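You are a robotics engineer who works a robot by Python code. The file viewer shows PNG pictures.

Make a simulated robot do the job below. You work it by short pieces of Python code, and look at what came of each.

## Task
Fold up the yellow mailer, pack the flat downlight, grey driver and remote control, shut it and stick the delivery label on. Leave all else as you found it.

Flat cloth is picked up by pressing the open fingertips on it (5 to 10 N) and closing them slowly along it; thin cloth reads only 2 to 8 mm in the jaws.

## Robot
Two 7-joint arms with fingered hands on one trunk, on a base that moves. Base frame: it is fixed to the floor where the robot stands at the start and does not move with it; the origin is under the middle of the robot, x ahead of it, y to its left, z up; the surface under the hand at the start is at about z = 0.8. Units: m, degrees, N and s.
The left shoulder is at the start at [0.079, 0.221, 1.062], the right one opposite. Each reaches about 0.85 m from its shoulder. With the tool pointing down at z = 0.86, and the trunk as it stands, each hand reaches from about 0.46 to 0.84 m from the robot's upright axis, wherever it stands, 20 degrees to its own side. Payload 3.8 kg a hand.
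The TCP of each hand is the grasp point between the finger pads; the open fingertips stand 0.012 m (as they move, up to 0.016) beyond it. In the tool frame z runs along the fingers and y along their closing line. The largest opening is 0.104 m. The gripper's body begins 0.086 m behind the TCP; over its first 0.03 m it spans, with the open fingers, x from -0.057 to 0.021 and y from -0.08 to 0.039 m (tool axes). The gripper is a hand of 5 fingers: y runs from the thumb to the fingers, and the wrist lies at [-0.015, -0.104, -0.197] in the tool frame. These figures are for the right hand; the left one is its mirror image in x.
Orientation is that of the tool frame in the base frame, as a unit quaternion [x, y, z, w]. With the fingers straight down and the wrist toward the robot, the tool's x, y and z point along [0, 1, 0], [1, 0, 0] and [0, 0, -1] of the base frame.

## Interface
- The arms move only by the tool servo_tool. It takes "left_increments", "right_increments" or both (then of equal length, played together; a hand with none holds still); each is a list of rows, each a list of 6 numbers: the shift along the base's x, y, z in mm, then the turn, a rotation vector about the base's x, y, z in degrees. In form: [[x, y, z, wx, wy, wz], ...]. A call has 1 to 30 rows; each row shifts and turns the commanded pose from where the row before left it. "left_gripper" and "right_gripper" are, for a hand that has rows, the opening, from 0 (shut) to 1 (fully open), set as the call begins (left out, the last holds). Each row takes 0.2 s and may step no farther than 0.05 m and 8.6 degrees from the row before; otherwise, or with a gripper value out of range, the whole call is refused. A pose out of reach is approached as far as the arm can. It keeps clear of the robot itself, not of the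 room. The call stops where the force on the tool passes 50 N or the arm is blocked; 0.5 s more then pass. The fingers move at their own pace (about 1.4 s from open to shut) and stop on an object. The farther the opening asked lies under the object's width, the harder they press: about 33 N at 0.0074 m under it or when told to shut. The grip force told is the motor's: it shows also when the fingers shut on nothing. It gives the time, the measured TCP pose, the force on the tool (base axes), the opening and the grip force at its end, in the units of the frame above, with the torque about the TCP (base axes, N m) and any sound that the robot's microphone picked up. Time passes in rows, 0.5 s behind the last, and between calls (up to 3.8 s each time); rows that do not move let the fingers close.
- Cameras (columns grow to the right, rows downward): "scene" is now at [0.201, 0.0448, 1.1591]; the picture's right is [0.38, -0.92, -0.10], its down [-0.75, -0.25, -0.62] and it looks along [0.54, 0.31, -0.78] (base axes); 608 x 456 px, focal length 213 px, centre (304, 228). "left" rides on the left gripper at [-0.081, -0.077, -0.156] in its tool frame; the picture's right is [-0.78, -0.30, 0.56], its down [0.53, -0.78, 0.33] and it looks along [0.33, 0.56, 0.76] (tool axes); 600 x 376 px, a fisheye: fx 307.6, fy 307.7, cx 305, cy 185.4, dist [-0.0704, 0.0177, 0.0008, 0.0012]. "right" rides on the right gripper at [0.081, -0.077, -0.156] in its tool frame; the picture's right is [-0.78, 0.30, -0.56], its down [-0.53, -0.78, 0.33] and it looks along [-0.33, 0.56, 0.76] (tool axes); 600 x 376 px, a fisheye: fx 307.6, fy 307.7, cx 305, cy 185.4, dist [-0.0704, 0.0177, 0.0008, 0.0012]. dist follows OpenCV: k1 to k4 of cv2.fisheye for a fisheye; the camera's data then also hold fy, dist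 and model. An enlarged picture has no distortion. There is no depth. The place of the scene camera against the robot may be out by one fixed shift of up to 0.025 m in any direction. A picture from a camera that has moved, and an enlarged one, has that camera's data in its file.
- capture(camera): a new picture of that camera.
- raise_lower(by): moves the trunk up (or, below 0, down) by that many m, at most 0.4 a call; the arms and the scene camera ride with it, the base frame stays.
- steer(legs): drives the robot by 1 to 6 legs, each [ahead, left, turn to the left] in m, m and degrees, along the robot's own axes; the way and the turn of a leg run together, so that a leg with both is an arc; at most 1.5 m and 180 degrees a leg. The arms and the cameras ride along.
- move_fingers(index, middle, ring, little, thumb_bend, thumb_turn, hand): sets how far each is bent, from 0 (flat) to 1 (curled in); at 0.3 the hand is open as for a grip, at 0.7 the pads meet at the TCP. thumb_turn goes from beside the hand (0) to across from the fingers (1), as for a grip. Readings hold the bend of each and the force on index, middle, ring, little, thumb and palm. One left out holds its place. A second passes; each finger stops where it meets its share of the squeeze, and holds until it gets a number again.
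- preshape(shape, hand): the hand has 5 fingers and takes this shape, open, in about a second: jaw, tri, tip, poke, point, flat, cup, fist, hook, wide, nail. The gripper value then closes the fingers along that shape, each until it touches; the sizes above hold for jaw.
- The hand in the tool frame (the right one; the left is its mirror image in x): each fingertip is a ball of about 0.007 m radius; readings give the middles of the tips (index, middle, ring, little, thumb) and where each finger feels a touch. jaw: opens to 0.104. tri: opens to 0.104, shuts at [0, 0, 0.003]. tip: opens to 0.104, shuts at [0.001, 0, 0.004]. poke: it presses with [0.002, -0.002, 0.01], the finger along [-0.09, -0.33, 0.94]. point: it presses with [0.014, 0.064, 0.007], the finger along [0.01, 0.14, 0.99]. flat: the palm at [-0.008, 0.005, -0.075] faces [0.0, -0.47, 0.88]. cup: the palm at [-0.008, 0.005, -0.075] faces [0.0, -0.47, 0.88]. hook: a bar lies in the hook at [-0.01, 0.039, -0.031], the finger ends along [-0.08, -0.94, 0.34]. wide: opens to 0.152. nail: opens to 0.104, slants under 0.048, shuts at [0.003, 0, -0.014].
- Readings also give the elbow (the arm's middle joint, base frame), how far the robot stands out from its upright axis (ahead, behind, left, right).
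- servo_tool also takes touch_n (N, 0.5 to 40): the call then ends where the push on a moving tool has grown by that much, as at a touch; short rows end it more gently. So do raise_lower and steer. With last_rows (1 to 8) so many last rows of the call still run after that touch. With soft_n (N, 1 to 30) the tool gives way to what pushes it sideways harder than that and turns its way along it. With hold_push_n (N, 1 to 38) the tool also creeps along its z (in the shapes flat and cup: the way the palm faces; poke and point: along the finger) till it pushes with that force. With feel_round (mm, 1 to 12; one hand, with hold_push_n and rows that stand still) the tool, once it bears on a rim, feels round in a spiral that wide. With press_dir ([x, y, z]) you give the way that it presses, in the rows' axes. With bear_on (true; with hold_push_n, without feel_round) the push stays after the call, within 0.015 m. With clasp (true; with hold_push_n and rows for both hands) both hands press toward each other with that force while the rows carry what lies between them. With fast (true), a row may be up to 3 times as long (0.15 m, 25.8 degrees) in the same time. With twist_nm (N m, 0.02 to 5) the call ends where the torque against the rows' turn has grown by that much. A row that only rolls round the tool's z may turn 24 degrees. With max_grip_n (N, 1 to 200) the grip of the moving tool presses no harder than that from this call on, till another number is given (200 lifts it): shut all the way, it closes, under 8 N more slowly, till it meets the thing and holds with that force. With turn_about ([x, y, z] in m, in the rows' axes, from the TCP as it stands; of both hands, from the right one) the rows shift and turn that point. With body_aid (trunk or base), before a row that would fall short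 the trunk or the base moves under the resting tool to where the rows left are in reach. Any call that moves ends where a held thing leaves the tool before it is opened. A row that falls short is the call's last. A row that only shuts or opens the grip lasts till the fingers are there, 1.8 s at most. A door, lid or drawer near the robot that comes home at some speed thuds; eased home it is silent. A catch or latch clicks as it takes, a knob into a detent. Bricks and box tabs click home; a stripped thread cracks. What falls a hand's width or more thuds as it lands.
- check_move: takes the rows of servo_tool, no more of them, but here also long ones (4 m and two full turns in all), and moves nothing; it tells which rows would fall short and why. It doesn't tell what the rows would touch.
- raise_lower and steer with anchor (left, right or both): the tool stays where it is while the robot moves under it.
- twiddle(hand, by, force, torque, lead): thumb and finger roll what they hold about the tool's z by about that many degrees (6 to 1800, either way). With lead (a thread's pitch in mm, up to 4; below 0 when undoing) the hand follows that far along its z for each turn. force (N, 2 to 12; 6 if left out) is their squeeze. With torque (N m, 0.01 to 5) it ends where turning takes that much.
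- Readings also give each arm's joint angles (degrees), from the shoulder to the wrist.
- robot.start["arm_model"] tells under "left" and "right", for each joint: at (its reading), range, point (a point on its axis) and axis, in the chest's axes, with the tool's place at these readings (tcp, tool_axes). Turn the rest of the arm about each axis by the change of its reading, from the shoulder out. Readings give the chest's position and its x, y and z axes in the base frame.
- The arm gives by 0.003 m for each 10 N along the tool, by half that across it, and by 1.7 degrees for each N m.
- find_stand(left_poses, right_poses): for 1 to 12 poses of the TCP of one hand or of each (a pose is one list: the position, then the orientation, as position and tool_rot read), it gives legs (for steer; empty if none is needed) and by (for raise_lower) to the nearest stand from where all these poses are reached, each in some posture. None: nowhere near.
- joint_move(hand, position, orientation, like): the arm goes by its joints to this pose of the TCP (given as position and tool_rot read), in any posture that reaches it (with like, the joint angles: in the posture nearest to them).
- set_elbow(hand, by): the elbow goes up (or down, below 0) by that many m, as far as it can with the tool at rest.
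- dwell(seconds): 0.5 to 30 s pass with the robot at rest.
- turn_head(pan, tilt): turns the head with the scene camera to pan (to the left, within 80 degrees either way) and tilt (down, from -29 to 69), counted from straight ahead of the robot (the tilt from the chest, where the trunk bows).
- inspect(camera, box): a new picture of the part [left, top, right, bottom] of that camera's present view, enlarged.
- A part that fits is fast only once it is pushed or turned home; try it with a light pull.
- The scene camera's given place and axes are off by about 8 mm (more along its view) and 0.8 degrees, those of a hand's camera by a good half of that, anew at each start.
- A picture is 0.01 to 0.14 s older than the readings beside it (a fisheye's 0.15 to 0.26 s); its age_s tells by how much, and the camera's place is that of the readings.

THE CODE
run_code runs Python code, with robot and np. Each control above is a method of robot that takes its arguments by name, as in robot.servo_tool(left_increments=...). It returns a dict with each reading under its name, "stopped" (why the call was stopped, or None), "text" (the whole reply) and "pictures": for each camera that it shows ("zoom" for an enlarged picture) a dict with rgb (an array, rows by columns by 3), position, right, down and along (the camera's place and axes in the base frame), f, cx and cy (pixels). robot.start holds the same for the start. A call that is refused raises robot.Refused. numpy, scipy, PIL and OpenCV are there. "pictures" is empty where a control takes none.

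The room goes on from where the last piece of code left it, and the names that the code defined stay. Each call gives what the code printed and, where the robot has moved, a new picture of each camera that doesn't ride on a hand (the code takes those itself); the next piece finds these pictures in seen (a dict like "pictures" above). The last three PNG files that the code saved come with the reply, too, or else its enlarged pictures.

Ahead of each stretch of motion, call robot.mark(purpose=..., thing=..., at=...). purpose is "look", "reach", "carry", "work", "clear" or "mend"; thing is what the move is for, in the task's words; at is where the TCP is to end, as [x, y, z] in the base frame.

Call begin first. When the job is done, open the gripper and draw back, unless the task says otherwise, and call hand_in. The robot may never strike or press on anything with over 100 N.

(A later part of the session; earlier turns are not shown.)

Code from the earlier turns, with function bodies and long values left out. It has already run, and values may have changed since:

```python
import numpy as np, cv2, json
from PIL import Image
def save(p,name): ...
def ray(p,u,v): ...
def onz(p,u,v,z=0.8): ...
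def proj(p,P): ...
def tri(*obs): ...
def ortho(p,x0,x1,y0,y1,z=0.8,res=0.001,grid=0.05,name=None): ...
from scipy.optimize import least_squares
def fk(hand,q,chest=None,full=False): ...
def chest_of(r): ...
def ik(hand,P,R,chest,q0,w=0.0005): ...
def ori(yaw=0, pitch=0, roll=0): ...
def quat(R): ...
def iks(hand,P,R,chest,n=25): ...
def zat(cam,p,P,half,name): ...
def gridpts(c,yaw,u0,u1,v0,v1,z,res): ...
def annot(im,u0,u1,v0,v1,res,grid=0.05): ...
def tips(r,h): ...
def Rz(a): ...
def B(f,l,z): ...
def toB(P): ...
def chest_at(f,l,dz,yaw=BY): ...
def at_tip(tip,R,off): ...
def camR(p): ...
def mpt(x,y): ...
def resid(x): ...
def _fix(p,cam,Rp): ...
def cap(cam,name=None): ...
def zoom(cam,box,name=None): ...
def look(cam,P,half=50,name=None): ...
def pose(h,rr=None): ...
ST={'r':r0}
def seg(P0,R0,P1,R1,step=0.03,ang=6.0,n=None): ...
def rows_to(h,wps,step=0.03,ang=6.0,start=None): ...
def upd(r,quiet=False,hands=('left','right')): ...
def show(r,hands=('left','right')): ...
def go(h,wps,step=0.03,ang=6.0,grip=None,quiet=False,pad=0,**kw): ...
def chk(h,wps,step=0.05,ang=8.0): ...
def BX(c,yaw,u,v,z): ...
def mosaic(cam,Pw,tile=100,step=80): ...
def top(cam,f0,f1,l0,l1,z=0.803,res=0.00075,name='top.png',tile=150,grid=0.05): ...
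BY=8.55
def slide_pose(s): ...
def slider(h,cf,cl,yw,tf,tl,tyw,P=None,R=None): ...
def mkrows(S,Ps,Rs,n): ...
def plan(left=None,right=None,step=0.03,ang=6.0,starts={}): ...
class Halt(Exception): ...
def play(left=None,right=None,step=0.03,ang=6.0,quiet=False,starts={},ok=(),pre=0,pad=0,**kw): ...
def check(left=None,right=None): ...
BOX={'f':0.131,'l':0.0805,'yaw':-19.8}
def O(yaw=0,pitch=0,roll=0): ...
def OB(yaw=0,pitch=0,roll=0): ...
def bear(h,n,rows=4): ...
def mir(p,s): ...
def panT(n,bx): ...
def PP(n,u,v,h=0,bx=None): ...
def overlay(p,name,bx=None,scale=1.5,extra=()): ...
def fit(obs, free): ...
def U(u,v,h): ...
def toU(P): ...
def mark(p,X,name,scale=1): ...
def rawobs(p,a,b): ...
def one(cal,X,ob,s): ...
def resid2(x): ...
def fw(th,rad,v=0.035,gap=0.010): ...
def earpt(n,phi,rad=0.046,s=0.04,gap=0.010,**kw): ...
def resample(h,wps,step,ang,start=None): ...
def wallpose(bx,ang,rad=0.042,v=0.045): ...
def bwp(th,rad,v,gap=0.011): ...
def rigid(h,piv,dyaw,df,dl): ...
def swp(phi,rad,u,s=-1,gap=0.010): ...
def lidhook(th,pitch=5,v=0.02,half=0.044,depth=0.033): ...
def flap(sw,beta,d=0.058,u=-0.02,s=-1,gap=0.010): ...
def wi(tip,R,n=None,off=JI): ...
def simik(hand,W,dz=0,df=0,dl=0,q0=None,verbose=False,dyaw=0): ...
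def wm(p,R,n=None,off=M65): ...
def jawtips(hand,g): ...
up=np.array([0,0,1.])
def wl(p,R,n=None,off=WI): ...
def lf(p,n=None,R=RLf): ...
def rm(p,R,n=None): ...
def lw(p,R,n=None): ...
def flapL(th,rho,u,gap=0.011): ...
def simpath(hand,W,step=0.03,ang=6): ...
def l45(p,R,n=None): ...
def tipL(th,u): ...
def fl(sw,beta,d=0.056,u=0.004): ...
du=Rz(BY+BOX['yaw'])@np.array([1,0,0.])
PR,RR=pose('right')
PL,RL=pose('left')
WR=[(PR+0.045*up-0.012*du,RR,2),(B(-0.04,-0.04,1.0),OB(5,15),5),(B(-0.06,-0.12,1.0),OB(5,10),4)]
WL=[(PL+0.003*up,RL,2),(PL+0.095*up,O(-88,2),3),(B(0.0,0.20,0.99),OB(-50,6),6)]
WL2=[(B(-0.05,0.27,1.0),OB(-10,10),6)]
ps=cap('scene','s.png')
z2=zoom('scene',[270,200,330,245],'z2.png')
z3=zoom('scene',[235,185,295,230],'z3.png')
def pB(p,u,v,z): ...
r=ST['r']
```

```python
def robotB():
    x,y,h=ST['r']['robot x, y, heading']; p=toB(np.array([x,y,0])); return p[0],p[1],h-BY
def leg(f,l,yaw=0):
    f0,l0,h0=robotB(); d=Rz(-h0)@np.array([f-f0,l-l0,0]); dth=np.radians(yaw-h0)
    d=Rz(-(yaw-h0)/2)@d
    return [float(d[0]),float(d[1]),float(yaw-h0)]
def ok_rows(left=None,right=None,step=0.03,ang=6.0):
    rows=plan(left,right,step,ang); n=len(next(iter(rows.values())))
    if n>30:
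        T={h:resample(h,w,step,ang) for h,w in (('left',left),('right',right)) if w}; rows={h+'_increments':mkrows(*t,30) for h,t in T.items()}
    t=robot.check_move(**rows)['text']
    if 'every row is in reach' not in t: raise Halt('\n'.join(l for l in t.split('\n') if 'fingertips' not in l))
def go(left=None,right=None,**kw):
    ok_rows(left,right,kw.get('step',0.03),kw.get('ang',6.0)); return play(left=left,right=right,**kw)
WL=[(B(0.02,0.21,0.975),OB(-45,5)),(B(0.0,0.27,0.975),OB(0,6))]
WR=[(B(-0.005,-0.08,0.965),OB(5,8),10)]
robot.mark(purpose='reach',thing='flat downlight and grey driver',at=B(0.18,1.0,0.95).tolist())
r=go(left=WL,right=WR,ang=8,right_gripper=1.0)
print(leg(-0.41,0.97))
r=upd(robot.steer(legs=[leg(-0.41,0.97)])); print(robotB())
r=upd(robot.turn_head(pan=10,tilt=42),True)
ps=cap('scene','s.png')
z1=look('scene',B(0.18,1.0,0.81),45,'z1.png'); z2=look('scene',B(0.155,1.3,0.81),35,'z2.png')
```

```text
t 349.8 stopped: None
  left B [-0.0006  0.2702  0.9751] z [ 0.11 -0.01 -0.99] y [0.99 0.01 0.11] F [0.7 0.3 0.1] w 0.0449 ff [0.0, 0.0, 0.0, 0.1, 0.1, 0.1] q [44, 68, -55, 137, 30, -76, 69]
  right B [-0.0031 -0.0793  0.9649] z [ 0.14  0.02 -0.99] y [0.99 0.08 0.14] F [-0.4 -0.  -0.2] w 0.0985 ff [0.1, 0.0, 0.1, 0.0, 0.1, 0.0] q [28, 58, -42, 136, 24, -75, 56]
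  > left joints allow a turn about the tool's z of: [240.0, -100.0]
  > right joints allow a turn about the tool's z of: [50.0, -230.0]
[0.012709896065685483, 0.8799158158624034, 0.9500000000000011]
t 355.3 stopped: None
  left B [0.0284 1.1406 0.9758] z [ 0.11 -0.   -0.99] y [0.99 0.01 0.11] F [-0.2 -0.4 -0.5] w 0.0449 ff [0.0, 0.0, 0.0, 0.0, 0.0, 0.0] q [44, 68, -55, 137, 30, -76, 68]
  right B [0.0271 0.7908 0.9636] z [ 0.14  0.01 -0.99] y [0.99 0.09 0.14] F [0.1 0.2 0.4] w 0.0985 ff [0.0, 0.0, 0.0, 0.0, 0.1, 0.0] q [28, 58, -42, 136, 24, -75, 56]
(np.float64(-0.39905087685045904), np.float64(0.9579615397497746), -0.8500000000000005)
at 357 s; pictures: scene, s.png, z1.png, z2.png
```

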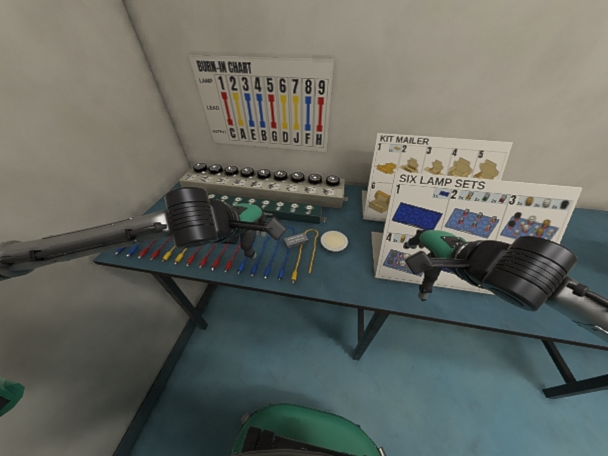

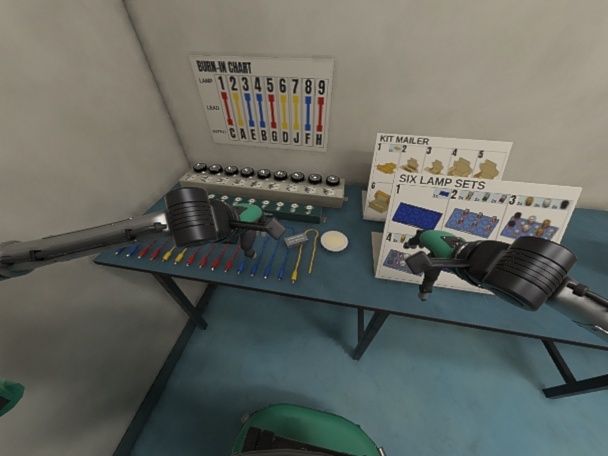

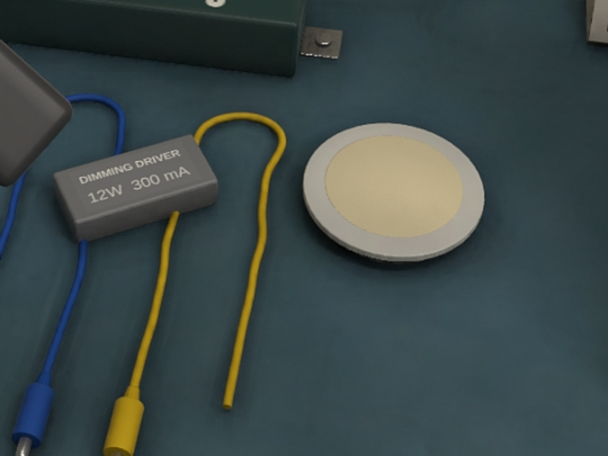

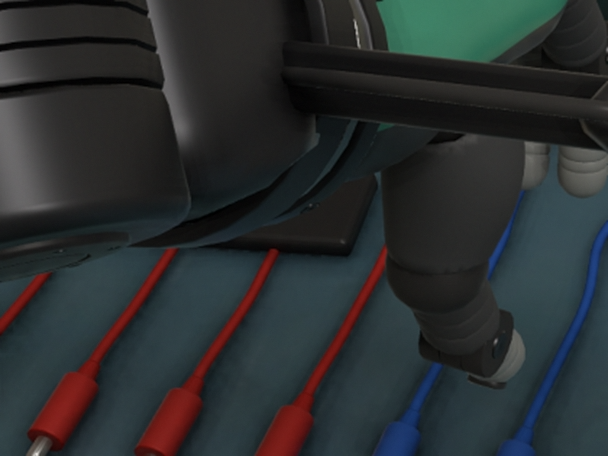

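```python
zl=look('left',B(0.18,1.0,0.815),60,'zl.png')
zr=look('right',B(0.18,1.0,0.815),50,'zr.png')
cap('scene'); zk=zoom('scene',[355,125,520,235],'zk.png')
print('edge',[toB(onz(ps,*p,0.8005)).round(3) for p in ((200,276),(400,311),(550,338))])
```

```text
edge [array([0.017, 1.342, 0.8  ]), array([0.007, 0.773, 0.8  ]), array([-0.002,  0.43 ,  0.8  ])]
at 357 s; pictures: zl.png, zr.png, zk.png
```

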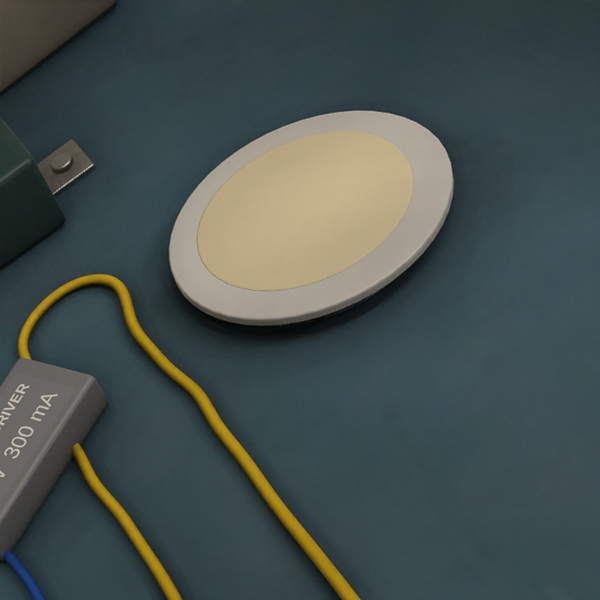

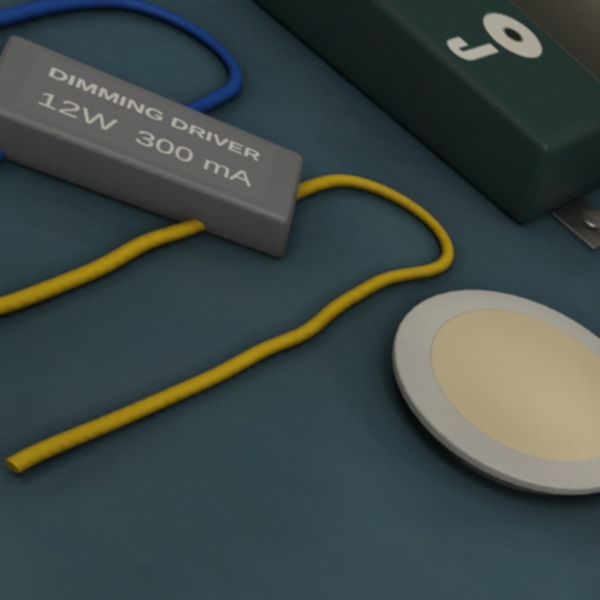

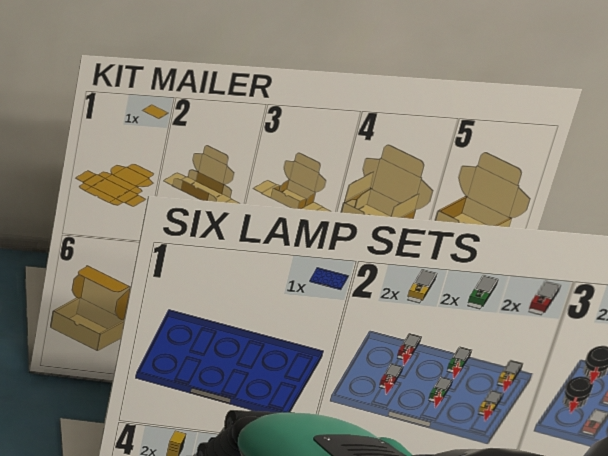

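```python
rim=[(z1,304,182),(z1,392,123),(z1,484,195),(z1,394,256),(zl,169,256),(zl,360,111),(zl,453,175),(zl,260,319),(zr,394,350),(zr,465,290),(zr,575,490)]
lens=[(z1,325,180),(z1,463,195),(z1,393,135),(z1,393,237),(zl,197,243),(zl,345,131),(zl,413,178),(zl,262,290),(zr,431,355),(zr,480,309),(zr,590,460)]
def fc(x):
    return [np.linalg.norm(toB(onz(p,u,v,x[2]))[:2]-x[:2])-x[3] for p,u,v in rim]+[np.linalg.norm(toB(onz(p,u,v,x[2]))[:2]-x[:2])-x[4] for p,u,v in lens]
def toBx(P): return (np.array(P)-B(0,0,0))@Rz(BY)
def fc(x):
    return [np.linalg.norm(toBx(onz(p,u,v,x[2]))[:2]-x[:2])-x[3] for p,u,v in rim]+[np.linalg.norm(toBx(onz(p,u,v,x[2]))[:2]-x[:2])-x[4] for p,u,v in lens]
s_=least_squares(fc,[0.195,0.935,0.82,0.042,0.032]); DL=s_.x; print('downlight',DL.round(4),np.round(np.array(fc(DL))*1000,1))
def T3(*o):
    X,e=tri(*o); return toBx(X),e
C={}
for n,o in dict(BL=[(z1,54,174),(zr,14,37)],BR=[(z1,190,134),(zr,303,155),(zl,25,358)],FR=[(z1,217,179),(zr,286,217),(zl,92,376)],FRb=[(z1,216,202),(zr,281,256),(zl,107,403)],yel=[(z1,177,212),(zr,203,225),(zl,78,445)],end=[(z1,227,406),(zr,14,466)]).items():
    C[n],e=T3(*o); print(n,C[n].round(4),e)
zt=C['FR'][2]
print('FL',toBx(onz(z1,76,219,zt)).round(4),'BL',toBx(onz(z1,54,174,zt)).round(4))
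for n,q in dict(yel_f=(177,214),yel_f2=(166,245),yel_b=(199,133),blu_f=(83,243),blu_f2=(80,275),blu_b=(119,152),blu_b2=(121,120)).items(): print(n,toBx(onz(z1,*q,0.803)).round(4))
```

```text
downlight [0.2128 0.9606 0.8175 0.0439 0.0337] [-0.  -2.6  0.6  2.7  1.3  0.  -0.9 -0.5 -0.8  0.3 -0.  -0.3  0.7 -1.   1.3  1.6  1.6 -1.4 -1.9 -1.6  1.9 -0.8]
BL [0.1932 1.1274 0.816 ] [0.0011, 0.0011]
BR [0.2299 1.0638 0.8186] [0.0018, 0.0016, 0.0007]
FR [0.202  1.0468 0.8187] [0.0018, 0.0012, 0.0007]
FRb [0.2028 1.0472 0.8005] [0.0018, 0.0015, 0.0004]
yel [0.1904 1.0645 0.8034] [0.0018, 0.0011, 0.0007]
end [0.0811 1.0235 0.8055] [0.0016, 0.0016]
FL [0.1626 1.1093 0.8187] BL [0.1893 1.1265 0.8187]
yel_f [0.1872 1.0644 0.803 ]
yel_f2 [0.1667 1.0662 0.803 ]
yel_b [0.2442 1.0628 0.803 ]
blu_f [0.1612 1.1064 0.803 ]
blu_f2 [0.1416 1.1034 0.803 ]
blu_b [0.2238 1.1013 0.803 ]
blu_b2 [0.2467 1.105  0.803 ]
at 357 s; pictures: none, as the robot has not moved
```

```python
print('card corner',toBx(onz(ps,375,277,0.802)).round(3))
RD=OB(8,0); Pd=B(DL[0],DL[1],0.8178)+RD@np.array([0.005,0,0])
WR=[(B(0.04,0.90,0.95),OB(6,5)),(B(0.16,0.955,0.90),OB(8,2)),(Pd+0.035*up,RD)]
robot.mark(purpose='reach',thing='flat downlight',at=Pd.tolist())
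r=go(right=WR,step=0.035,pad=1)
zr=look('right',B(DL[0],DL[1],0.8175),95,'zr.png'); zs=look('scene',B(DL[0],DL[1],0.83),35,'zs.png')
def ring(p,c,R,z,name):
    im=p['rgb'].copy(); t=np.linspace(0,2*np.pi,60); X=np.array([B(c[0]+R*np.cos(a),c[1]+R*np.sin(a),z) for a in t])
    cv2.polylines(im,[np.round(proj(p,X)*8).astype(np.int32)],True,(255,0,0),1,cv2.LINE_AA,3)
    for h in ('left','right'):
        for T in tips(ST['r'],h):
            if (T-p['position'])@p['along']>0.02: cv2.circle(im,tuple(int(x) for x in proj(p,T)[0]),3,(0,255,255),1)
    Image.fromarray(im).save(name)
ring(zr,DL,DL[3],DL[2],'zr.png'); ring(zs,DL,DL[3],DL[2],'zs.png')
```

```text
card corner [0.1   0.832 0.802]
t 359.5 stopped: None
  right B [0.2138 0.968  0.852 ] z [-0.   -0.01 -1.  ] y [ 0.99  0.14 -0.  ] F [-0.2 -1.  -1. ] w 0.0985 ff [0.0, 0.1, 0.0, 0.0, 0.0, 0.0] q [53, 6, -56, 63, 19, -62, 40]
  > right joints allow a turn about the tool's z of: [50.0, -60.0]
at 360 s; pictures: scene, zr.png, zs.png
```

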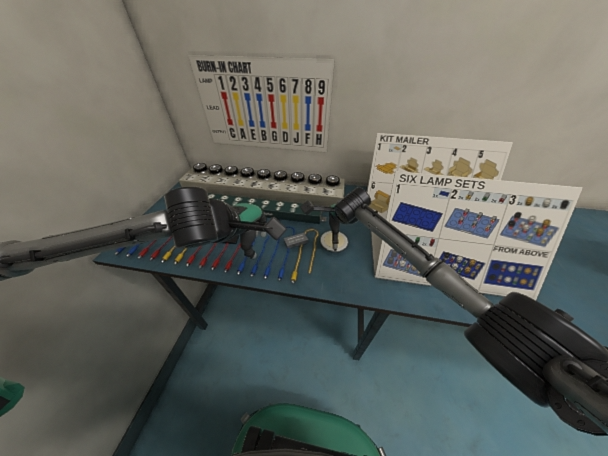

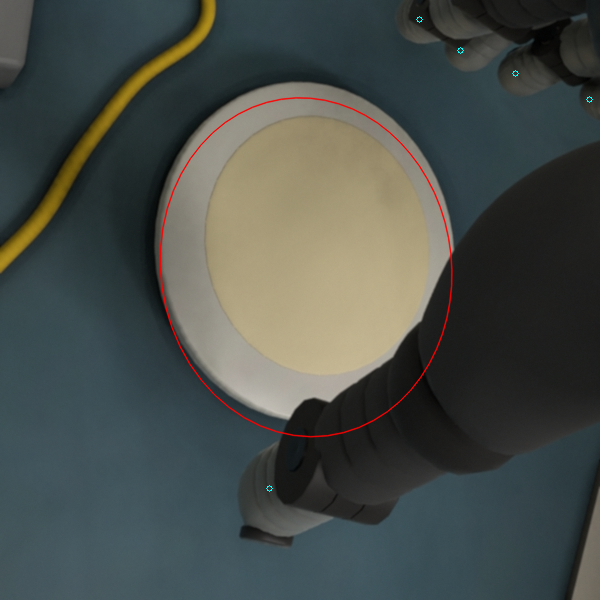

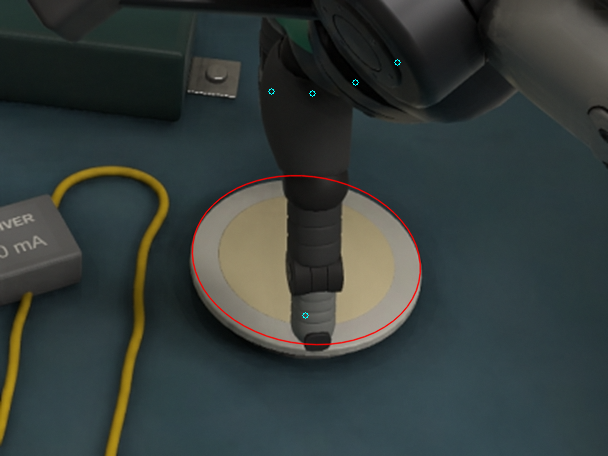

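```python
pts=[(159,240),(305,82),(454,250),(200,355),(260,407),(200,128),(400,125)]
def f2(x): return [np.linalg.norm(toBx(onz(zr,u,v,0.8175))[:2]-x[:2])-x[2] for u,v in pts]
s_=least_squares(f2,[0.215,0.96,0.044]); print(s_.x.round(4),np.round(np.array(f2(s_.x))*1000,1)); DL2=s_.x
Pd=B(DL2[0],DL2[1],0.8180)+RD@np.array([0.005,0,0])
r=go(right=[(Pd+0.018*up,RD,1),(Pd,RD,2)])
r=upd(robot.servo_tool(right_increments=[[0.]*6]*3,right_gripper=0.6,max_grip_n=14),hands=('right',))
PR,RR=pose('right'); print(r['right_finger_force'],[None if t is None else toBx(PR+RR@np.array(t)).round(4) for t in r['right_touch']])
zr=look('right',B(DL2[0],DL2[1],0.8175),110,'zr.png')
```

```text
[0.2168 0.9625 0.0445] [ 0.5 -0.3  0.2 -0.5  0.   0.1 -0. ]
t 360.5 stopped: None
  right B [0.2145 0.9659 0.818 ] z [ 0.  0. -1.] y [0.99 0.14 0.  ] F [-0.   0.5 -0.6] w 0.0985 ff [0.0, 0.0, 0.0, 0.0, 0.0, 0.0] q [52, 4, -57, 57, 18, -57, 40]
  > right joints allow a turn about the tool's z of: [50.0, -60.0]
t 361.9 stopped: None
  right B [0.2146 0.9658 0.8183] z [ 0.  0. -1.] y [0.99 0.14 0.  ] F [-0.1 -0.2 -0.4] w 0.0847 ff [6.2, 4.6, 0.5, 0.1, 11.6, 0.0] q [52, 4, -57, 57, 18, -57, 40]
  > right joints allow a turn about the tool's z of: [50.0, -60.0]
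13.4 [array([0.2589, 0.9771, 0.8138]), array([0.2619, 0.9619, 0.813 ]), array([0.2587, 0.947 , 0.8168]), None, array([0.174 , 0.9603, 0.8145])]
at 362 s; pictures: scene, zr.png
```

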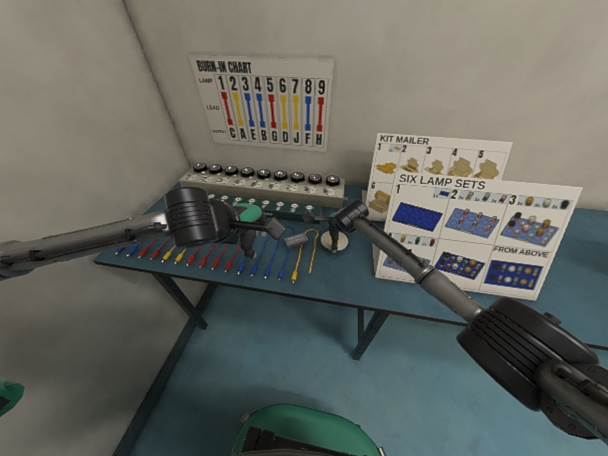

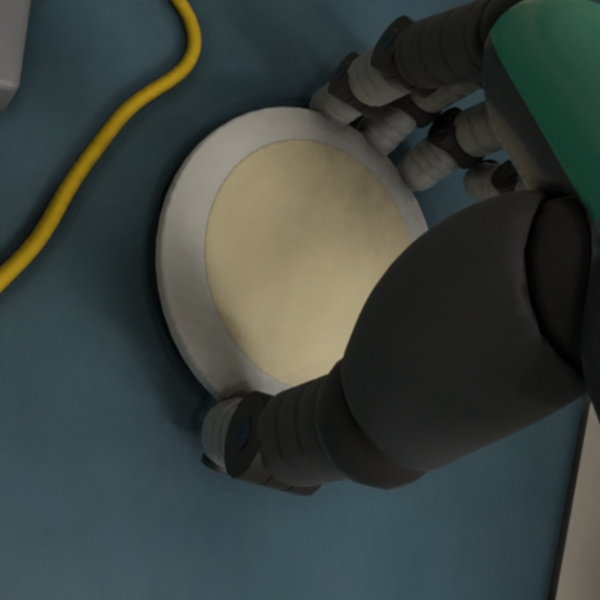

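```python
PR,RR=pose('right')
robot.mark(purpose='carry',thing='flat downlight',at=B(0.02,0.82,0.96).tolist())
r=go(right=[(PR+0.012*up,RR,2),(PR+0.05*up,RR,2)])
zr=look('right',pose('right')[0],120,'zr.png')
if r['right_finger_force']<8 or r['right_width']<0.08: raise Halt('slipped')
DC=np.array([0.1964+0.003,1.0868+0.001]); ax=np.array([0.53,-0.848])
RDr=OB(32,0); Pv=B(DC[0]+0.004*ax[0],DC[1]+0.004*ax[1],0.8172)
WR=[(B(0.15,0.93,0.92),OB(8,0),4),(B(0.05,0.87,0.95),OB(8,0),4),(B(0.02,0.82,0.96),OB(8,0),3),(B(0.02,0.82,0.96),OB(8,0),3)]
WL=[(B(0.045,1.14,0.97),OB(3,5),4),(B(0.14,1.11,0.92),OB(20,2),5),(Pv+0.035*up,RDr,5)]
robot.mark(purpose='reach',thing='grey driver',at=Pv.tolist())
r=go(left=WL,right=WR,left_gripper=0.36,pad=1)
zl=look('left',B(DC[0],DC[1],0.8185),100,'zl.png')
```

```text
t 363.3 stopped: None
  right B [0.2144 0.9646 0.8673] z [ 0.  0. -1.] y [0.99 0.14 0.  ] F [ 0.2 -0.6 -0.4] w 0.0842 ff [6.1, 4.7, 0.5, 0.0, 11.3, 0.0] q [54, 7, -56, 65, 21, -64, 40]
  > right joints allow a turn about the tool's z of: [60.0, -70.0]
t 366.6 stopped: None
  left B [0.2009 1.084  0.8503] z [-0.  0. -1.] y [0.85 0.53 0.  ] F [ 0.3 -0.2  0.4] w 0.0535 ff [0.0, 0.0, 0.0, 0.1, 0.1, 0.1] q [54, 22, -62, 75, 16, -82, 80]
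  right B [0.0202 0.8199 0.9625] z [ 0.    0.01 -1.  ] y [0.99 0.14 0.  ] F [-0.4  0.7 -1.3] w 0.0838 ff [6.1, 4.6, 0.7, 0.0, 11.4, 0.0] q [33, 50, -43, 132, 31, -84, 50]
  > left joints allow a turn about the tool's z of: [120.0, -60.0]
  > right joints allow a turn about the tool's z of: [40.0, -230.0]
at 367 s; pictures: scene, zr.png, zl.png
```

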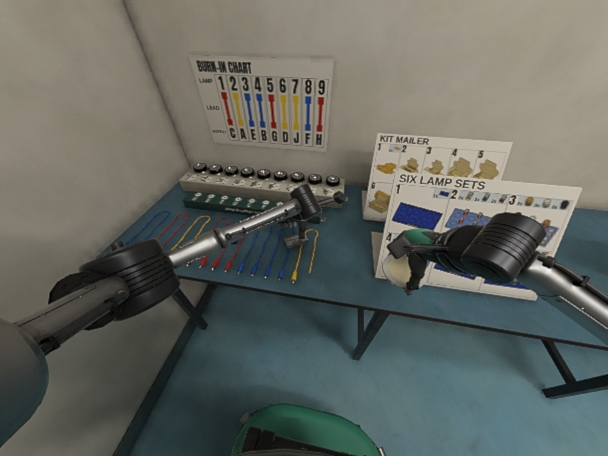

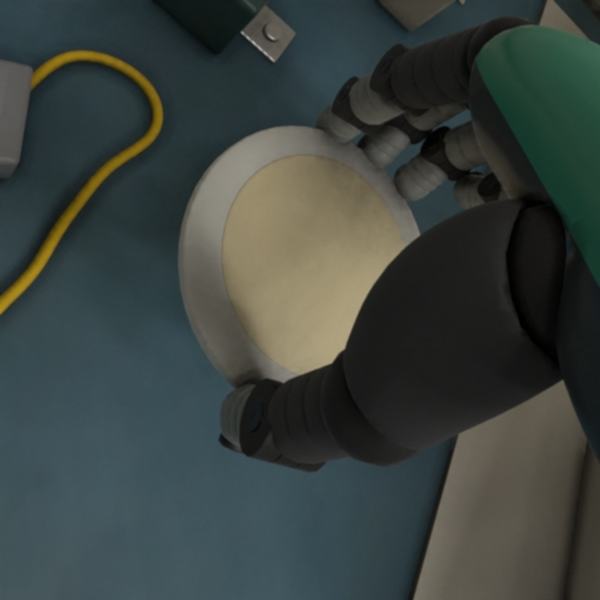

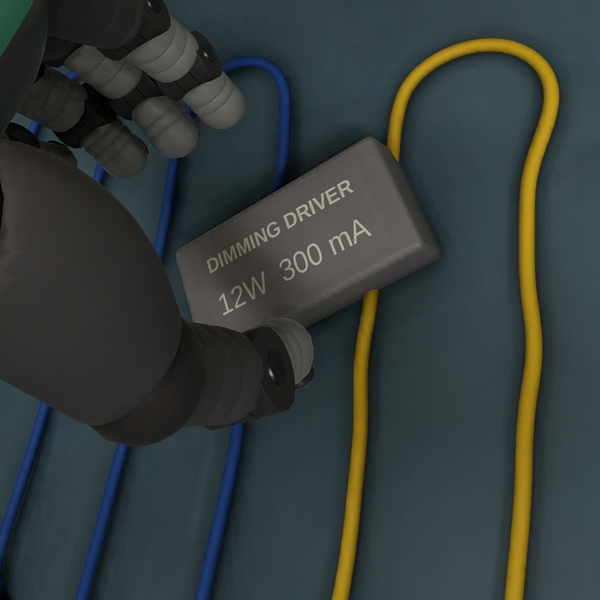

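```python
zt=0.8185
c={n:toBx(onz(zl,*q,zt)) for n,q in dict(BL=(176,252),BR=(372,137),FR=(423,243)).items()}
for n in c: print(n,c[n].round(4))
a=(c['BR']-c['BL'])[:2]; L_=np.linalg.norm(a); a/=L_; w=(c['BR']-c['FR'])[:2]; ctr=(c['BL']+c['FR'])[:2]/2
print('len',L_,'w',np.linalg.norm(w),'ctr',ctr,'yaw',np.degrees(np.arctan2(a[0],-a[1])))
print('FR bottom',toBx(onz(zl,441,254,0.8005)).round(4))
print('tips',[toBx(t).round(3) for t in tips(ST['r'],'left')])
zr=look('right',pose('right')[0],120,'zr.png'); zs=look('scene',pose('right')[0],35,'zs.png')
```

```text
BL [0.1974 1.1281 0.8185]
BR [0.2355 1.0653 0.8185]
FR [0.2069 1.0474 0.8185]
len 0.07349424293016805 w 0.03373342750560447 ctr [0.2022 1.0878] yaw 31.205438649492212
FR bottom [0.2069 1.049  0.8005]
tips [array([0.234, 1.097, 0.846]), array([0.225, 1.112, 0.847]), array([0.216, 1.126, 0.85 ]), array([0.21 , 1.14 , 0.862]), array([0.172, 1.065, 0.847])]
at 367 s; pictures: zr.png, zs.png
```

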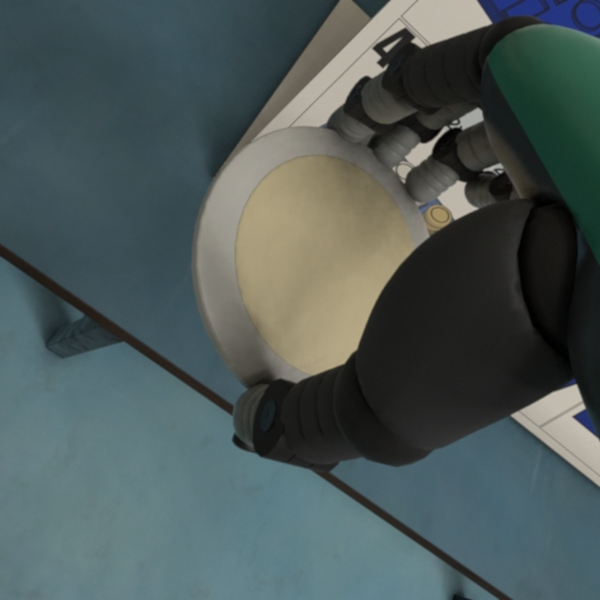

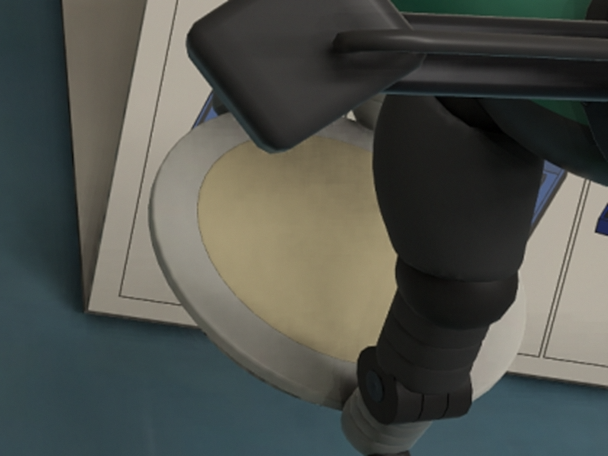

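```python
RDr=OB(31.5,0); Pv=B(ctr[0]+0.004*a[0],ctr[1]+0.004*a[1],0.8175)
r=go(left=[(Pv+0.016*up,RDr,1),(Pv,RDr,2)])
r=upd(robot.servo_tool(left_increments=[[0.]*6]*4,left_gripper=0.1,max_grip_n=14),hands=('left',))
PL,RL=pose('left'); print(r['left_finger_force'],[None if t is None else toBx(PL+RL@np.array(t)).round(4) for t in r['left_touch']])
if r['left_width']<0.025: raise Halt('no grip')
robot.mark(purpose='carry',thing='grey driver',at=(PL+0.05*up).tolist())
r=go(left=[(PL+0.012*up,RL,2),(PL+0.05*up,RL,2)],pad=1)
zl=look('left',B(ctr[0],ctr[1],0.83),140,'zl.png')
zs=look('scene',B(0.15,1.07,0.81),45,'zs.png')
```

```text
t 367.6 stopped: None
  left B [0.2055 1.0869 0.8174] z [-0. -0. -1.] y [ 0.85  0.52 -0.  ] F [-0.4  0.4  0.5] w 0.0535 ff [0.1, 0.0, 0.1, 0.0, 0.0, 0.0] q [52, 20, -63, 70, 14, -77, 80]
  > left joints allow a turn about the tool's z of: [110.0, -50.0]
t 369.2 stopped: None
  left B [0.2055 1.0868 0.8175] z [-0. -0. -1.] y [ 0.85  0.52 -0.  ] F [ 0.6 -0.1  0.5] w 0.0303 ff [7.9, 3.2, 2.0, 0.0, 13.1, 0.0] q [52, 20, -63, 70, 14, -77, 80]
  > left joints allow a turn about the tool's z of: [110.0, -50.0]
14.1 [array([0.2234, 1.0909, 0.8133]), array([0.2136, 1.1057, 0.8139]), array([0.2048, 1.1178, 0.8177]), None, array([0.189 , 1.077 , 0.8142])]
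t 370.7 stopped: None
  left B [0.2052 1.0858 0.8676] z [-0. -0. -1.] y [ 0.85  0.52 -0.  ] F [ 0.1 -0.5 -0.1] w 0.0302 ff [7.9, 3.1, 2.1, 0.0, 13.1, 0.1] q [55, 22, -61, 76, 17, -83, 78]
  > left joints allow a turn about the tool's z of: [120.0, -60.0]
at 371 s; pictures: scene, zl.png, zs.png
```

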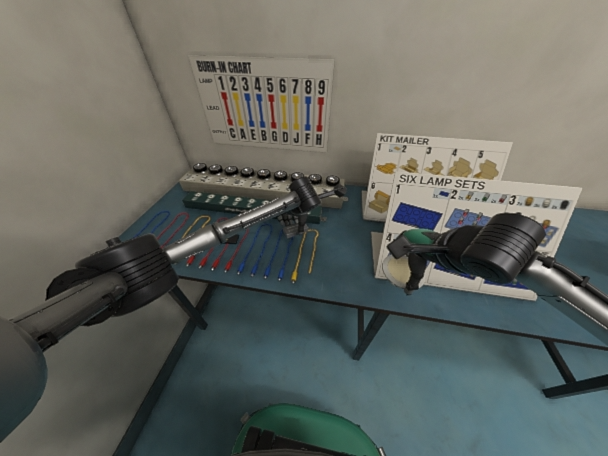

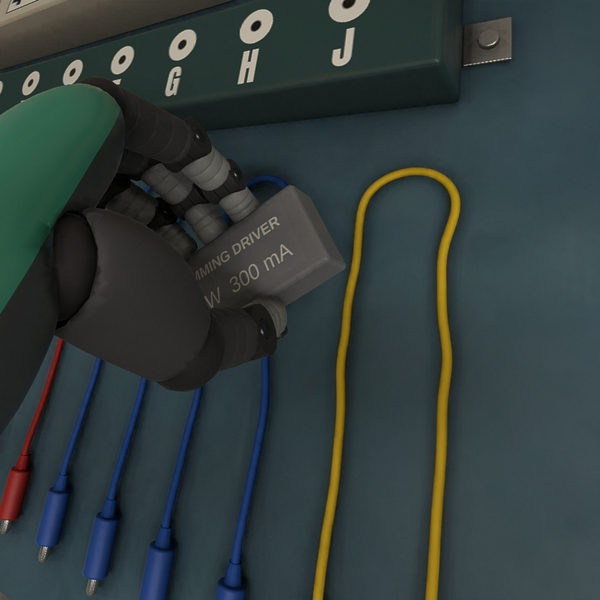

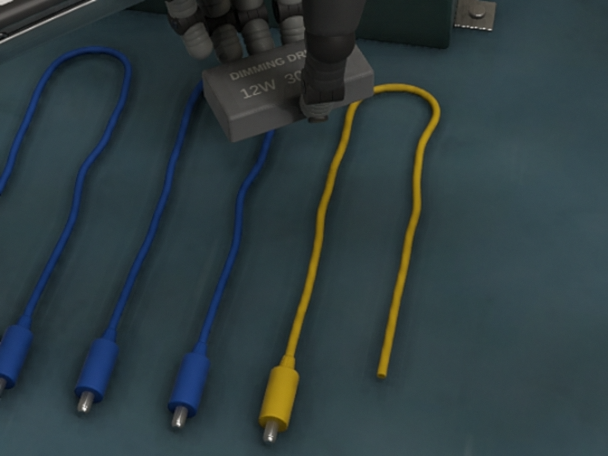

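```python
robot.mark(purpose='carry',thing='flat downlight and grey driver to the mailer',at=B(0.02,-0.1,0.96).tolist())
r=go(left=[(B(0.14,1.09,0.925),OB(22,0)),(B(0.02,1.10,0.96),OB(0,0))],step=0.035)
zrem=look('scene',B(0.165,1.33,0.81),35,'zrem.png')
zrem2=look('left',B(0.165,1.33,0.81),60,'zrem2.png')
r=upd(robot.steer(legs=[leg(-0.41,0.05,0)])); print(robotB())
r=upd(robot.turn_head(pan=0,tilt=42),True)
za=look('scene',U(0,0,0.08),85); overlay(za,'os.png',BOX,1.6)
```

```text
t 372.6 stopped: None
  left B [0.0202 1.0989 0.9617] z [ 0. -0. -1.] y [1. 0. 0.] F [-0.5  0.7 -0.6] w 0.0296 ff [7.5, 3.3, 2.4, 0.0, 13.2, 0.0] q [45, 56, -56, 134, 32, -85, 66]
  > left joints allow a turn about the tool's z of: [230.0, -100.0]
t 377.9 stopped: None
  left B [0.0093 0.2076 0.9616] z [ 0.  0. -1.] y [1.   0.02 0.  ] F [ 0.8 -0.9 -0.1] w 0.03 ff [7.5, 3.2, 2.1, 0.1, 12.9, 0.0] q [45, 56, -56, 133, 32, -85, 66]
  right B [ 0.014  -0.0718  0.9623] z [-0.  0. -1.] y [ 0.99  0.15 -0.  ] F [-0.1  0.  -1.2] w 0.084 ff [6.0, 5.0, 0.5, 0.1, 11.5, 0.1] q [34, 50, -43, 132, 31, -84, 50]
(np.float64(-0.4040298175490371), np.float64(0.06052814380915113), -0.15000000000000036)
at 379 s; pictures: scene, zrem.png, zrem2.png, os.png
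```

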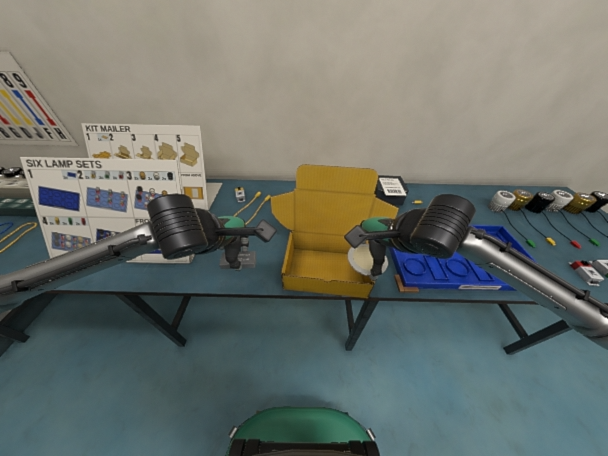

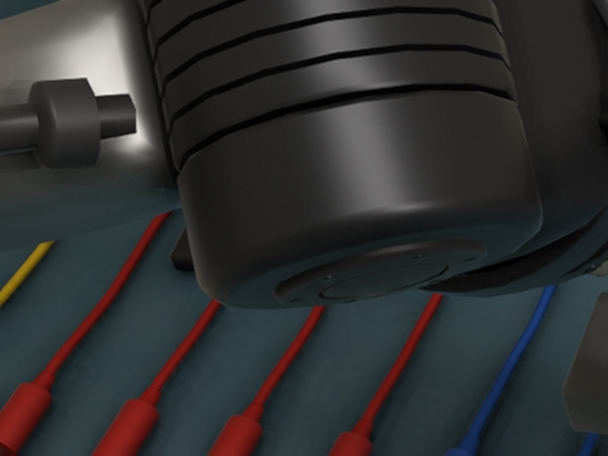

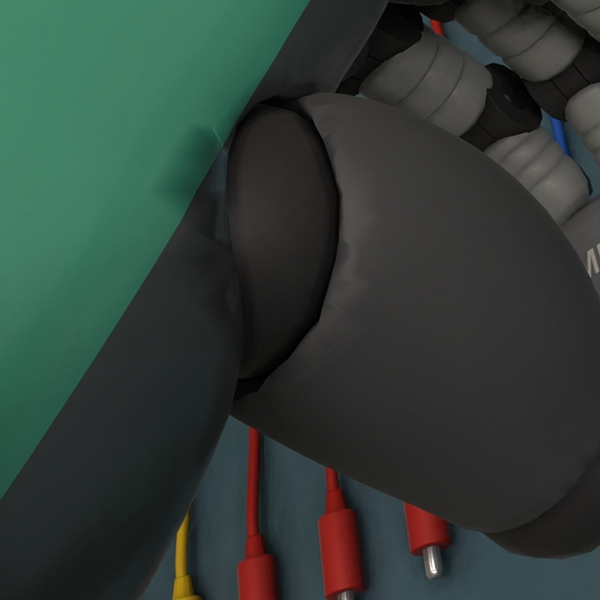

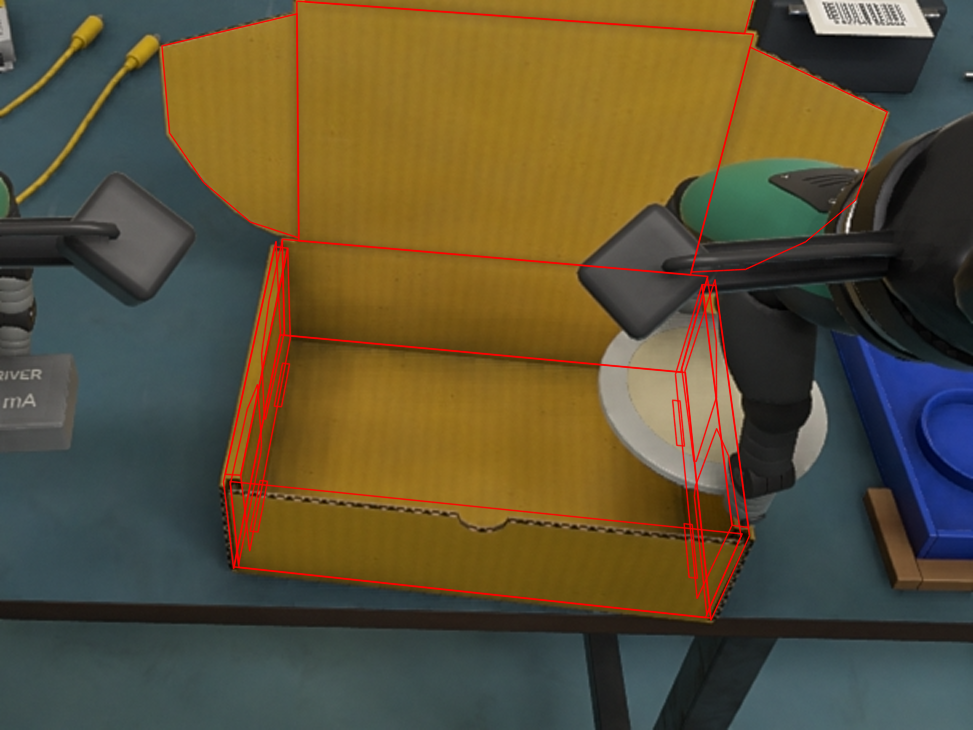

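```python
BOX.update(fw=87,bw=85,lid=-1)
Pt=U(-0.004,-0.043,0.0178)
robot.mark(purpose='carry',thing='flat downlight into the mailer',at=Pt.tolist())
r=go(right=[(U(-0.010,-0.045,0.13),O(2,0)),(U(-0.004,-0.043,0.10),O(0,0))],pad=2)
pr=cap('right'); overlay(pr,'or.png',BOX,1.8)
pl=cap('left'); overlay(pl,'ol.png',BOX,1.8)
```

```text
t 380.5 stopped: None
  right B [ 0.0746 -0.0407  0.9042] z [ 0. -0. -1.] y [ 0.99 -0.1   0.  ] F [-0.4 -0.1 -0.4] w 0.0829 ff [6.2, 4.8, 0.3, 0.1, 10.9, 0.0] q [37, 34, -51, 113, 16, -87, 59]
  > right joints allow a turn about the tool's z of: [40.0, -220.0]
at 381 s; pictures: scene, or.png, ol.png
```

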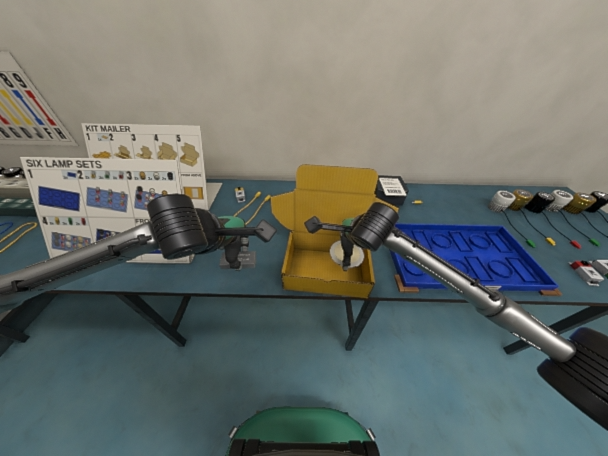

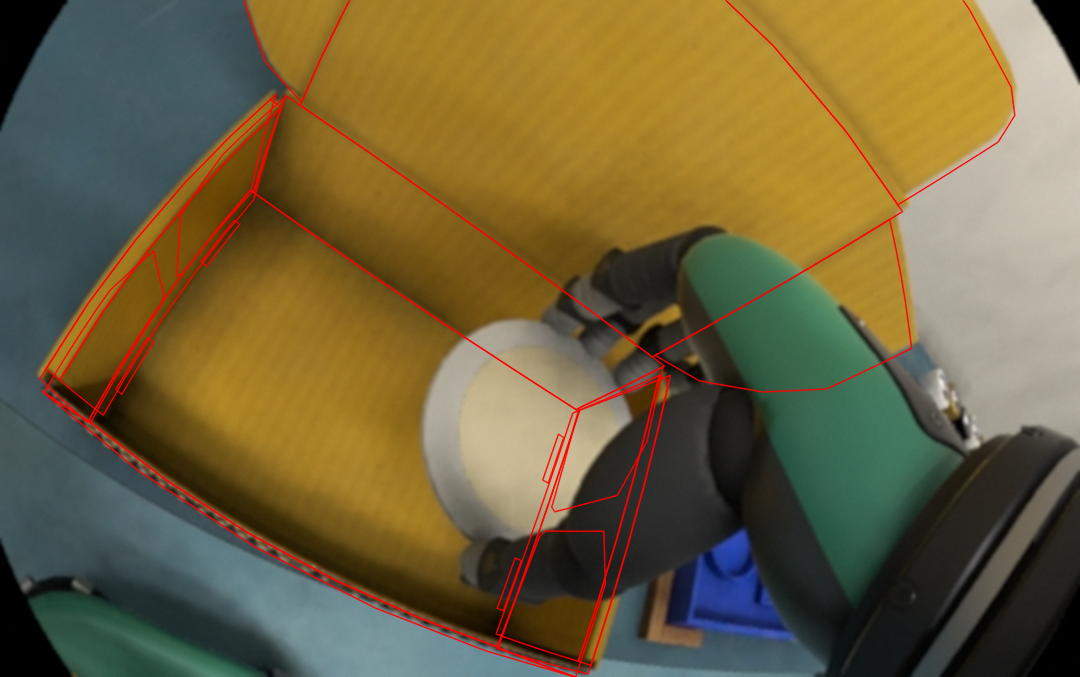

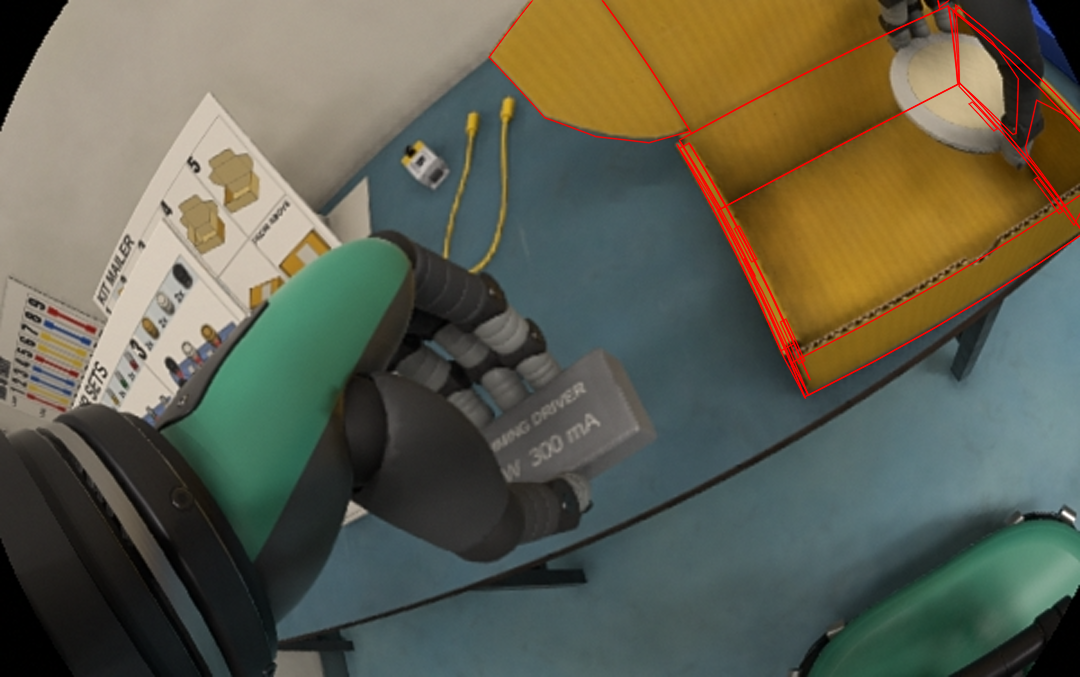

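```python
BOX['f']+=0.0015
r=go(right=[(U(-0.003,-0.043,0.027),O(0,0),4)])
r=play(right=[(U(-0.003,-0.043,0.0155),O(0,0),3)],touch_n=3,ok=('',))
print(toU(pose('right')[0]).round(4))
robot.mark(purpose='clear',thing='flat downlight',at=B(0.02,-0.16,0.965).tolist())
r=upd(robot.servo_tool(right_increments=[[0.]*6]*2,right_gripper=0.95),hands=('right',))
zr=look('right',pose('right')[0],150,'zr.png')
```

```text
t 381.9 stopped: None
  right B [ 0.08   -0.0444  0.8291] z [ 0. -0. -1.] y [ 0.99 -0.1   0.  ] F [ 0.2  0.6 -2. ] w 0.0827 ff [6.0, 4.8, 0.3, 0.0, 10.6, 0.0] q [33, 33, -54, 104, 10, -76, 62]
  > right joints allow a turn about the tool's z of: [70.0, -210.0]
t 383.3 stopped: stopped in row 3 (right hand): the force on the tool changed by as much as was asked; the commanded pose now lies on the row's line, as far along as the tool got
  right B [ 0.0802 -0.0426  0.8222] z [ 0. -0. -1.] y [ 0.99 -0.1   0.  ] F [ 0.5 -0.2  0. ] w 0.0827 ff [5.7, 4.8, 0.6, 0.1, 10.6, 0.1] q [32, 32, -55, 103, 10, -75, 62]
  > right joints allow a turn about the tool's z of: [90.0, -210.0]
  > stopped in row 3 (right hand): the force on the tool changed by as much as was asked; the commanded pose now lies on the row's line, as far along as the tool got
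[-0.0021 -0.0429  0.019 ]
t 385.2 stopped: None
  right B [ 0.0803 -0.0426  0.8219] z [ 0. -0. -1.] y [ 0.99 -0.1   0.  ] F [-0.2 -0.2  0.2] w 0.0948 ff [0.0, 0.0, 0.1, 0.0, 0.0, 0.0] q [32, 32, -55, 103, 10, -75, 62]
  > right joints allow a turn about the tool's z of: [90.0, -210.0]
at 385 s; pictures: scene, zr.png
```

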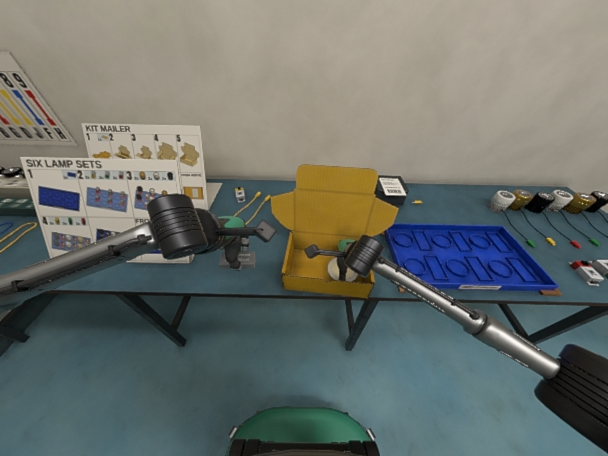

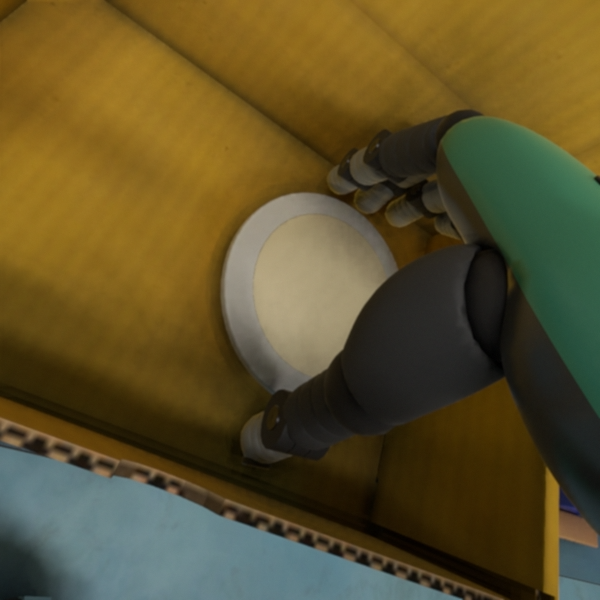

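```python
PR,RR=pose('right')
WR=[(PR+0.10*up,RR,4),(B(0.04,-0.10,0.95),OB(0,3),3),(B(0.01,-0.17,0.96),OB(3,5),3),(B(0.01,-0.17,0.96),OB(3,5),7)]
RLd=O(0,6)
WL=[(pose('left')[0],pose('left')[1],5),(U(-0.01,0.09,0.135),O(2,3),4),(U(0.026,0.044,0.105),RLd,4),(U(0.030,0.044,0.030),RLd,4)]
robot.mark(purpose='carry',thing='grey driver into the mailer',at=U(0.030,0.044,0.019).tolist())
r=go(left=WL,right=WR)
r=play(left=[(U(0.030,0.044,0.0165),RLd,3)],touch_n=3,ok=('',))
print(toU(pose('left')[0]).round(4))
zl=look('left',pose('left')[0],150,'zl.png')
```

```text
t 389.0 stopped: None
  left B [0.1225 0.0415 0.833 ] z [ 0.11 -0.01 -0.99] y [ 0.99 -0.1   0.11] F [-0.1 -0.7  0. ] w 0.0289 ff [7.5, 4.7, 0.9, 0.0, 12.8, 0.0] q [49, 19, -72, 88, 10, -67, 65]
  right B [ 0.0093 -0.1714  0.96  ] z [ 0.09  0.   -1.  ] y [1.   0.05 0.09] F [ 0.7  1.  -0.2] w 0.0948 ff [0.0, 0.0, 0.0, 0.1, 0.1, 0.0] q [18, 74, -30, 136, 35, -66, 57]
  > left joints allow a turn about the tool's z of: [120.0, -90.0]
  > right joints allow a turn about the tool's z of: [110.0, -220.0]
t 390.4 stopped: stopped in row 3 (left hand): the force on the tool changed by as much as was asked; the commanded pose now lies on the row's line, as far along as the tool got
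  left B [0.12   0.0398 0.8236] z [ 0.11 -0.01 -0.99] y [ 0.99 -0.1   0.11] F [1.5 0.7 1.6] w 0.0289 ff [7.5, 4.4, 1.2, 0.0, 13.0, 0.0] q [48, 18, -72, 87, 9, -66, 66]
  > left joints allow a turn about the tool's z of: [120.0, -90.0]
  > stopped in row 3 (left hand): the force on the tool changed by as much as was asked; the commanded pose now lies on the row's line, as far along as the tool got
[0.0291 0.0431 0.0204]
at 390 s; pictures: scene, zl.png
```

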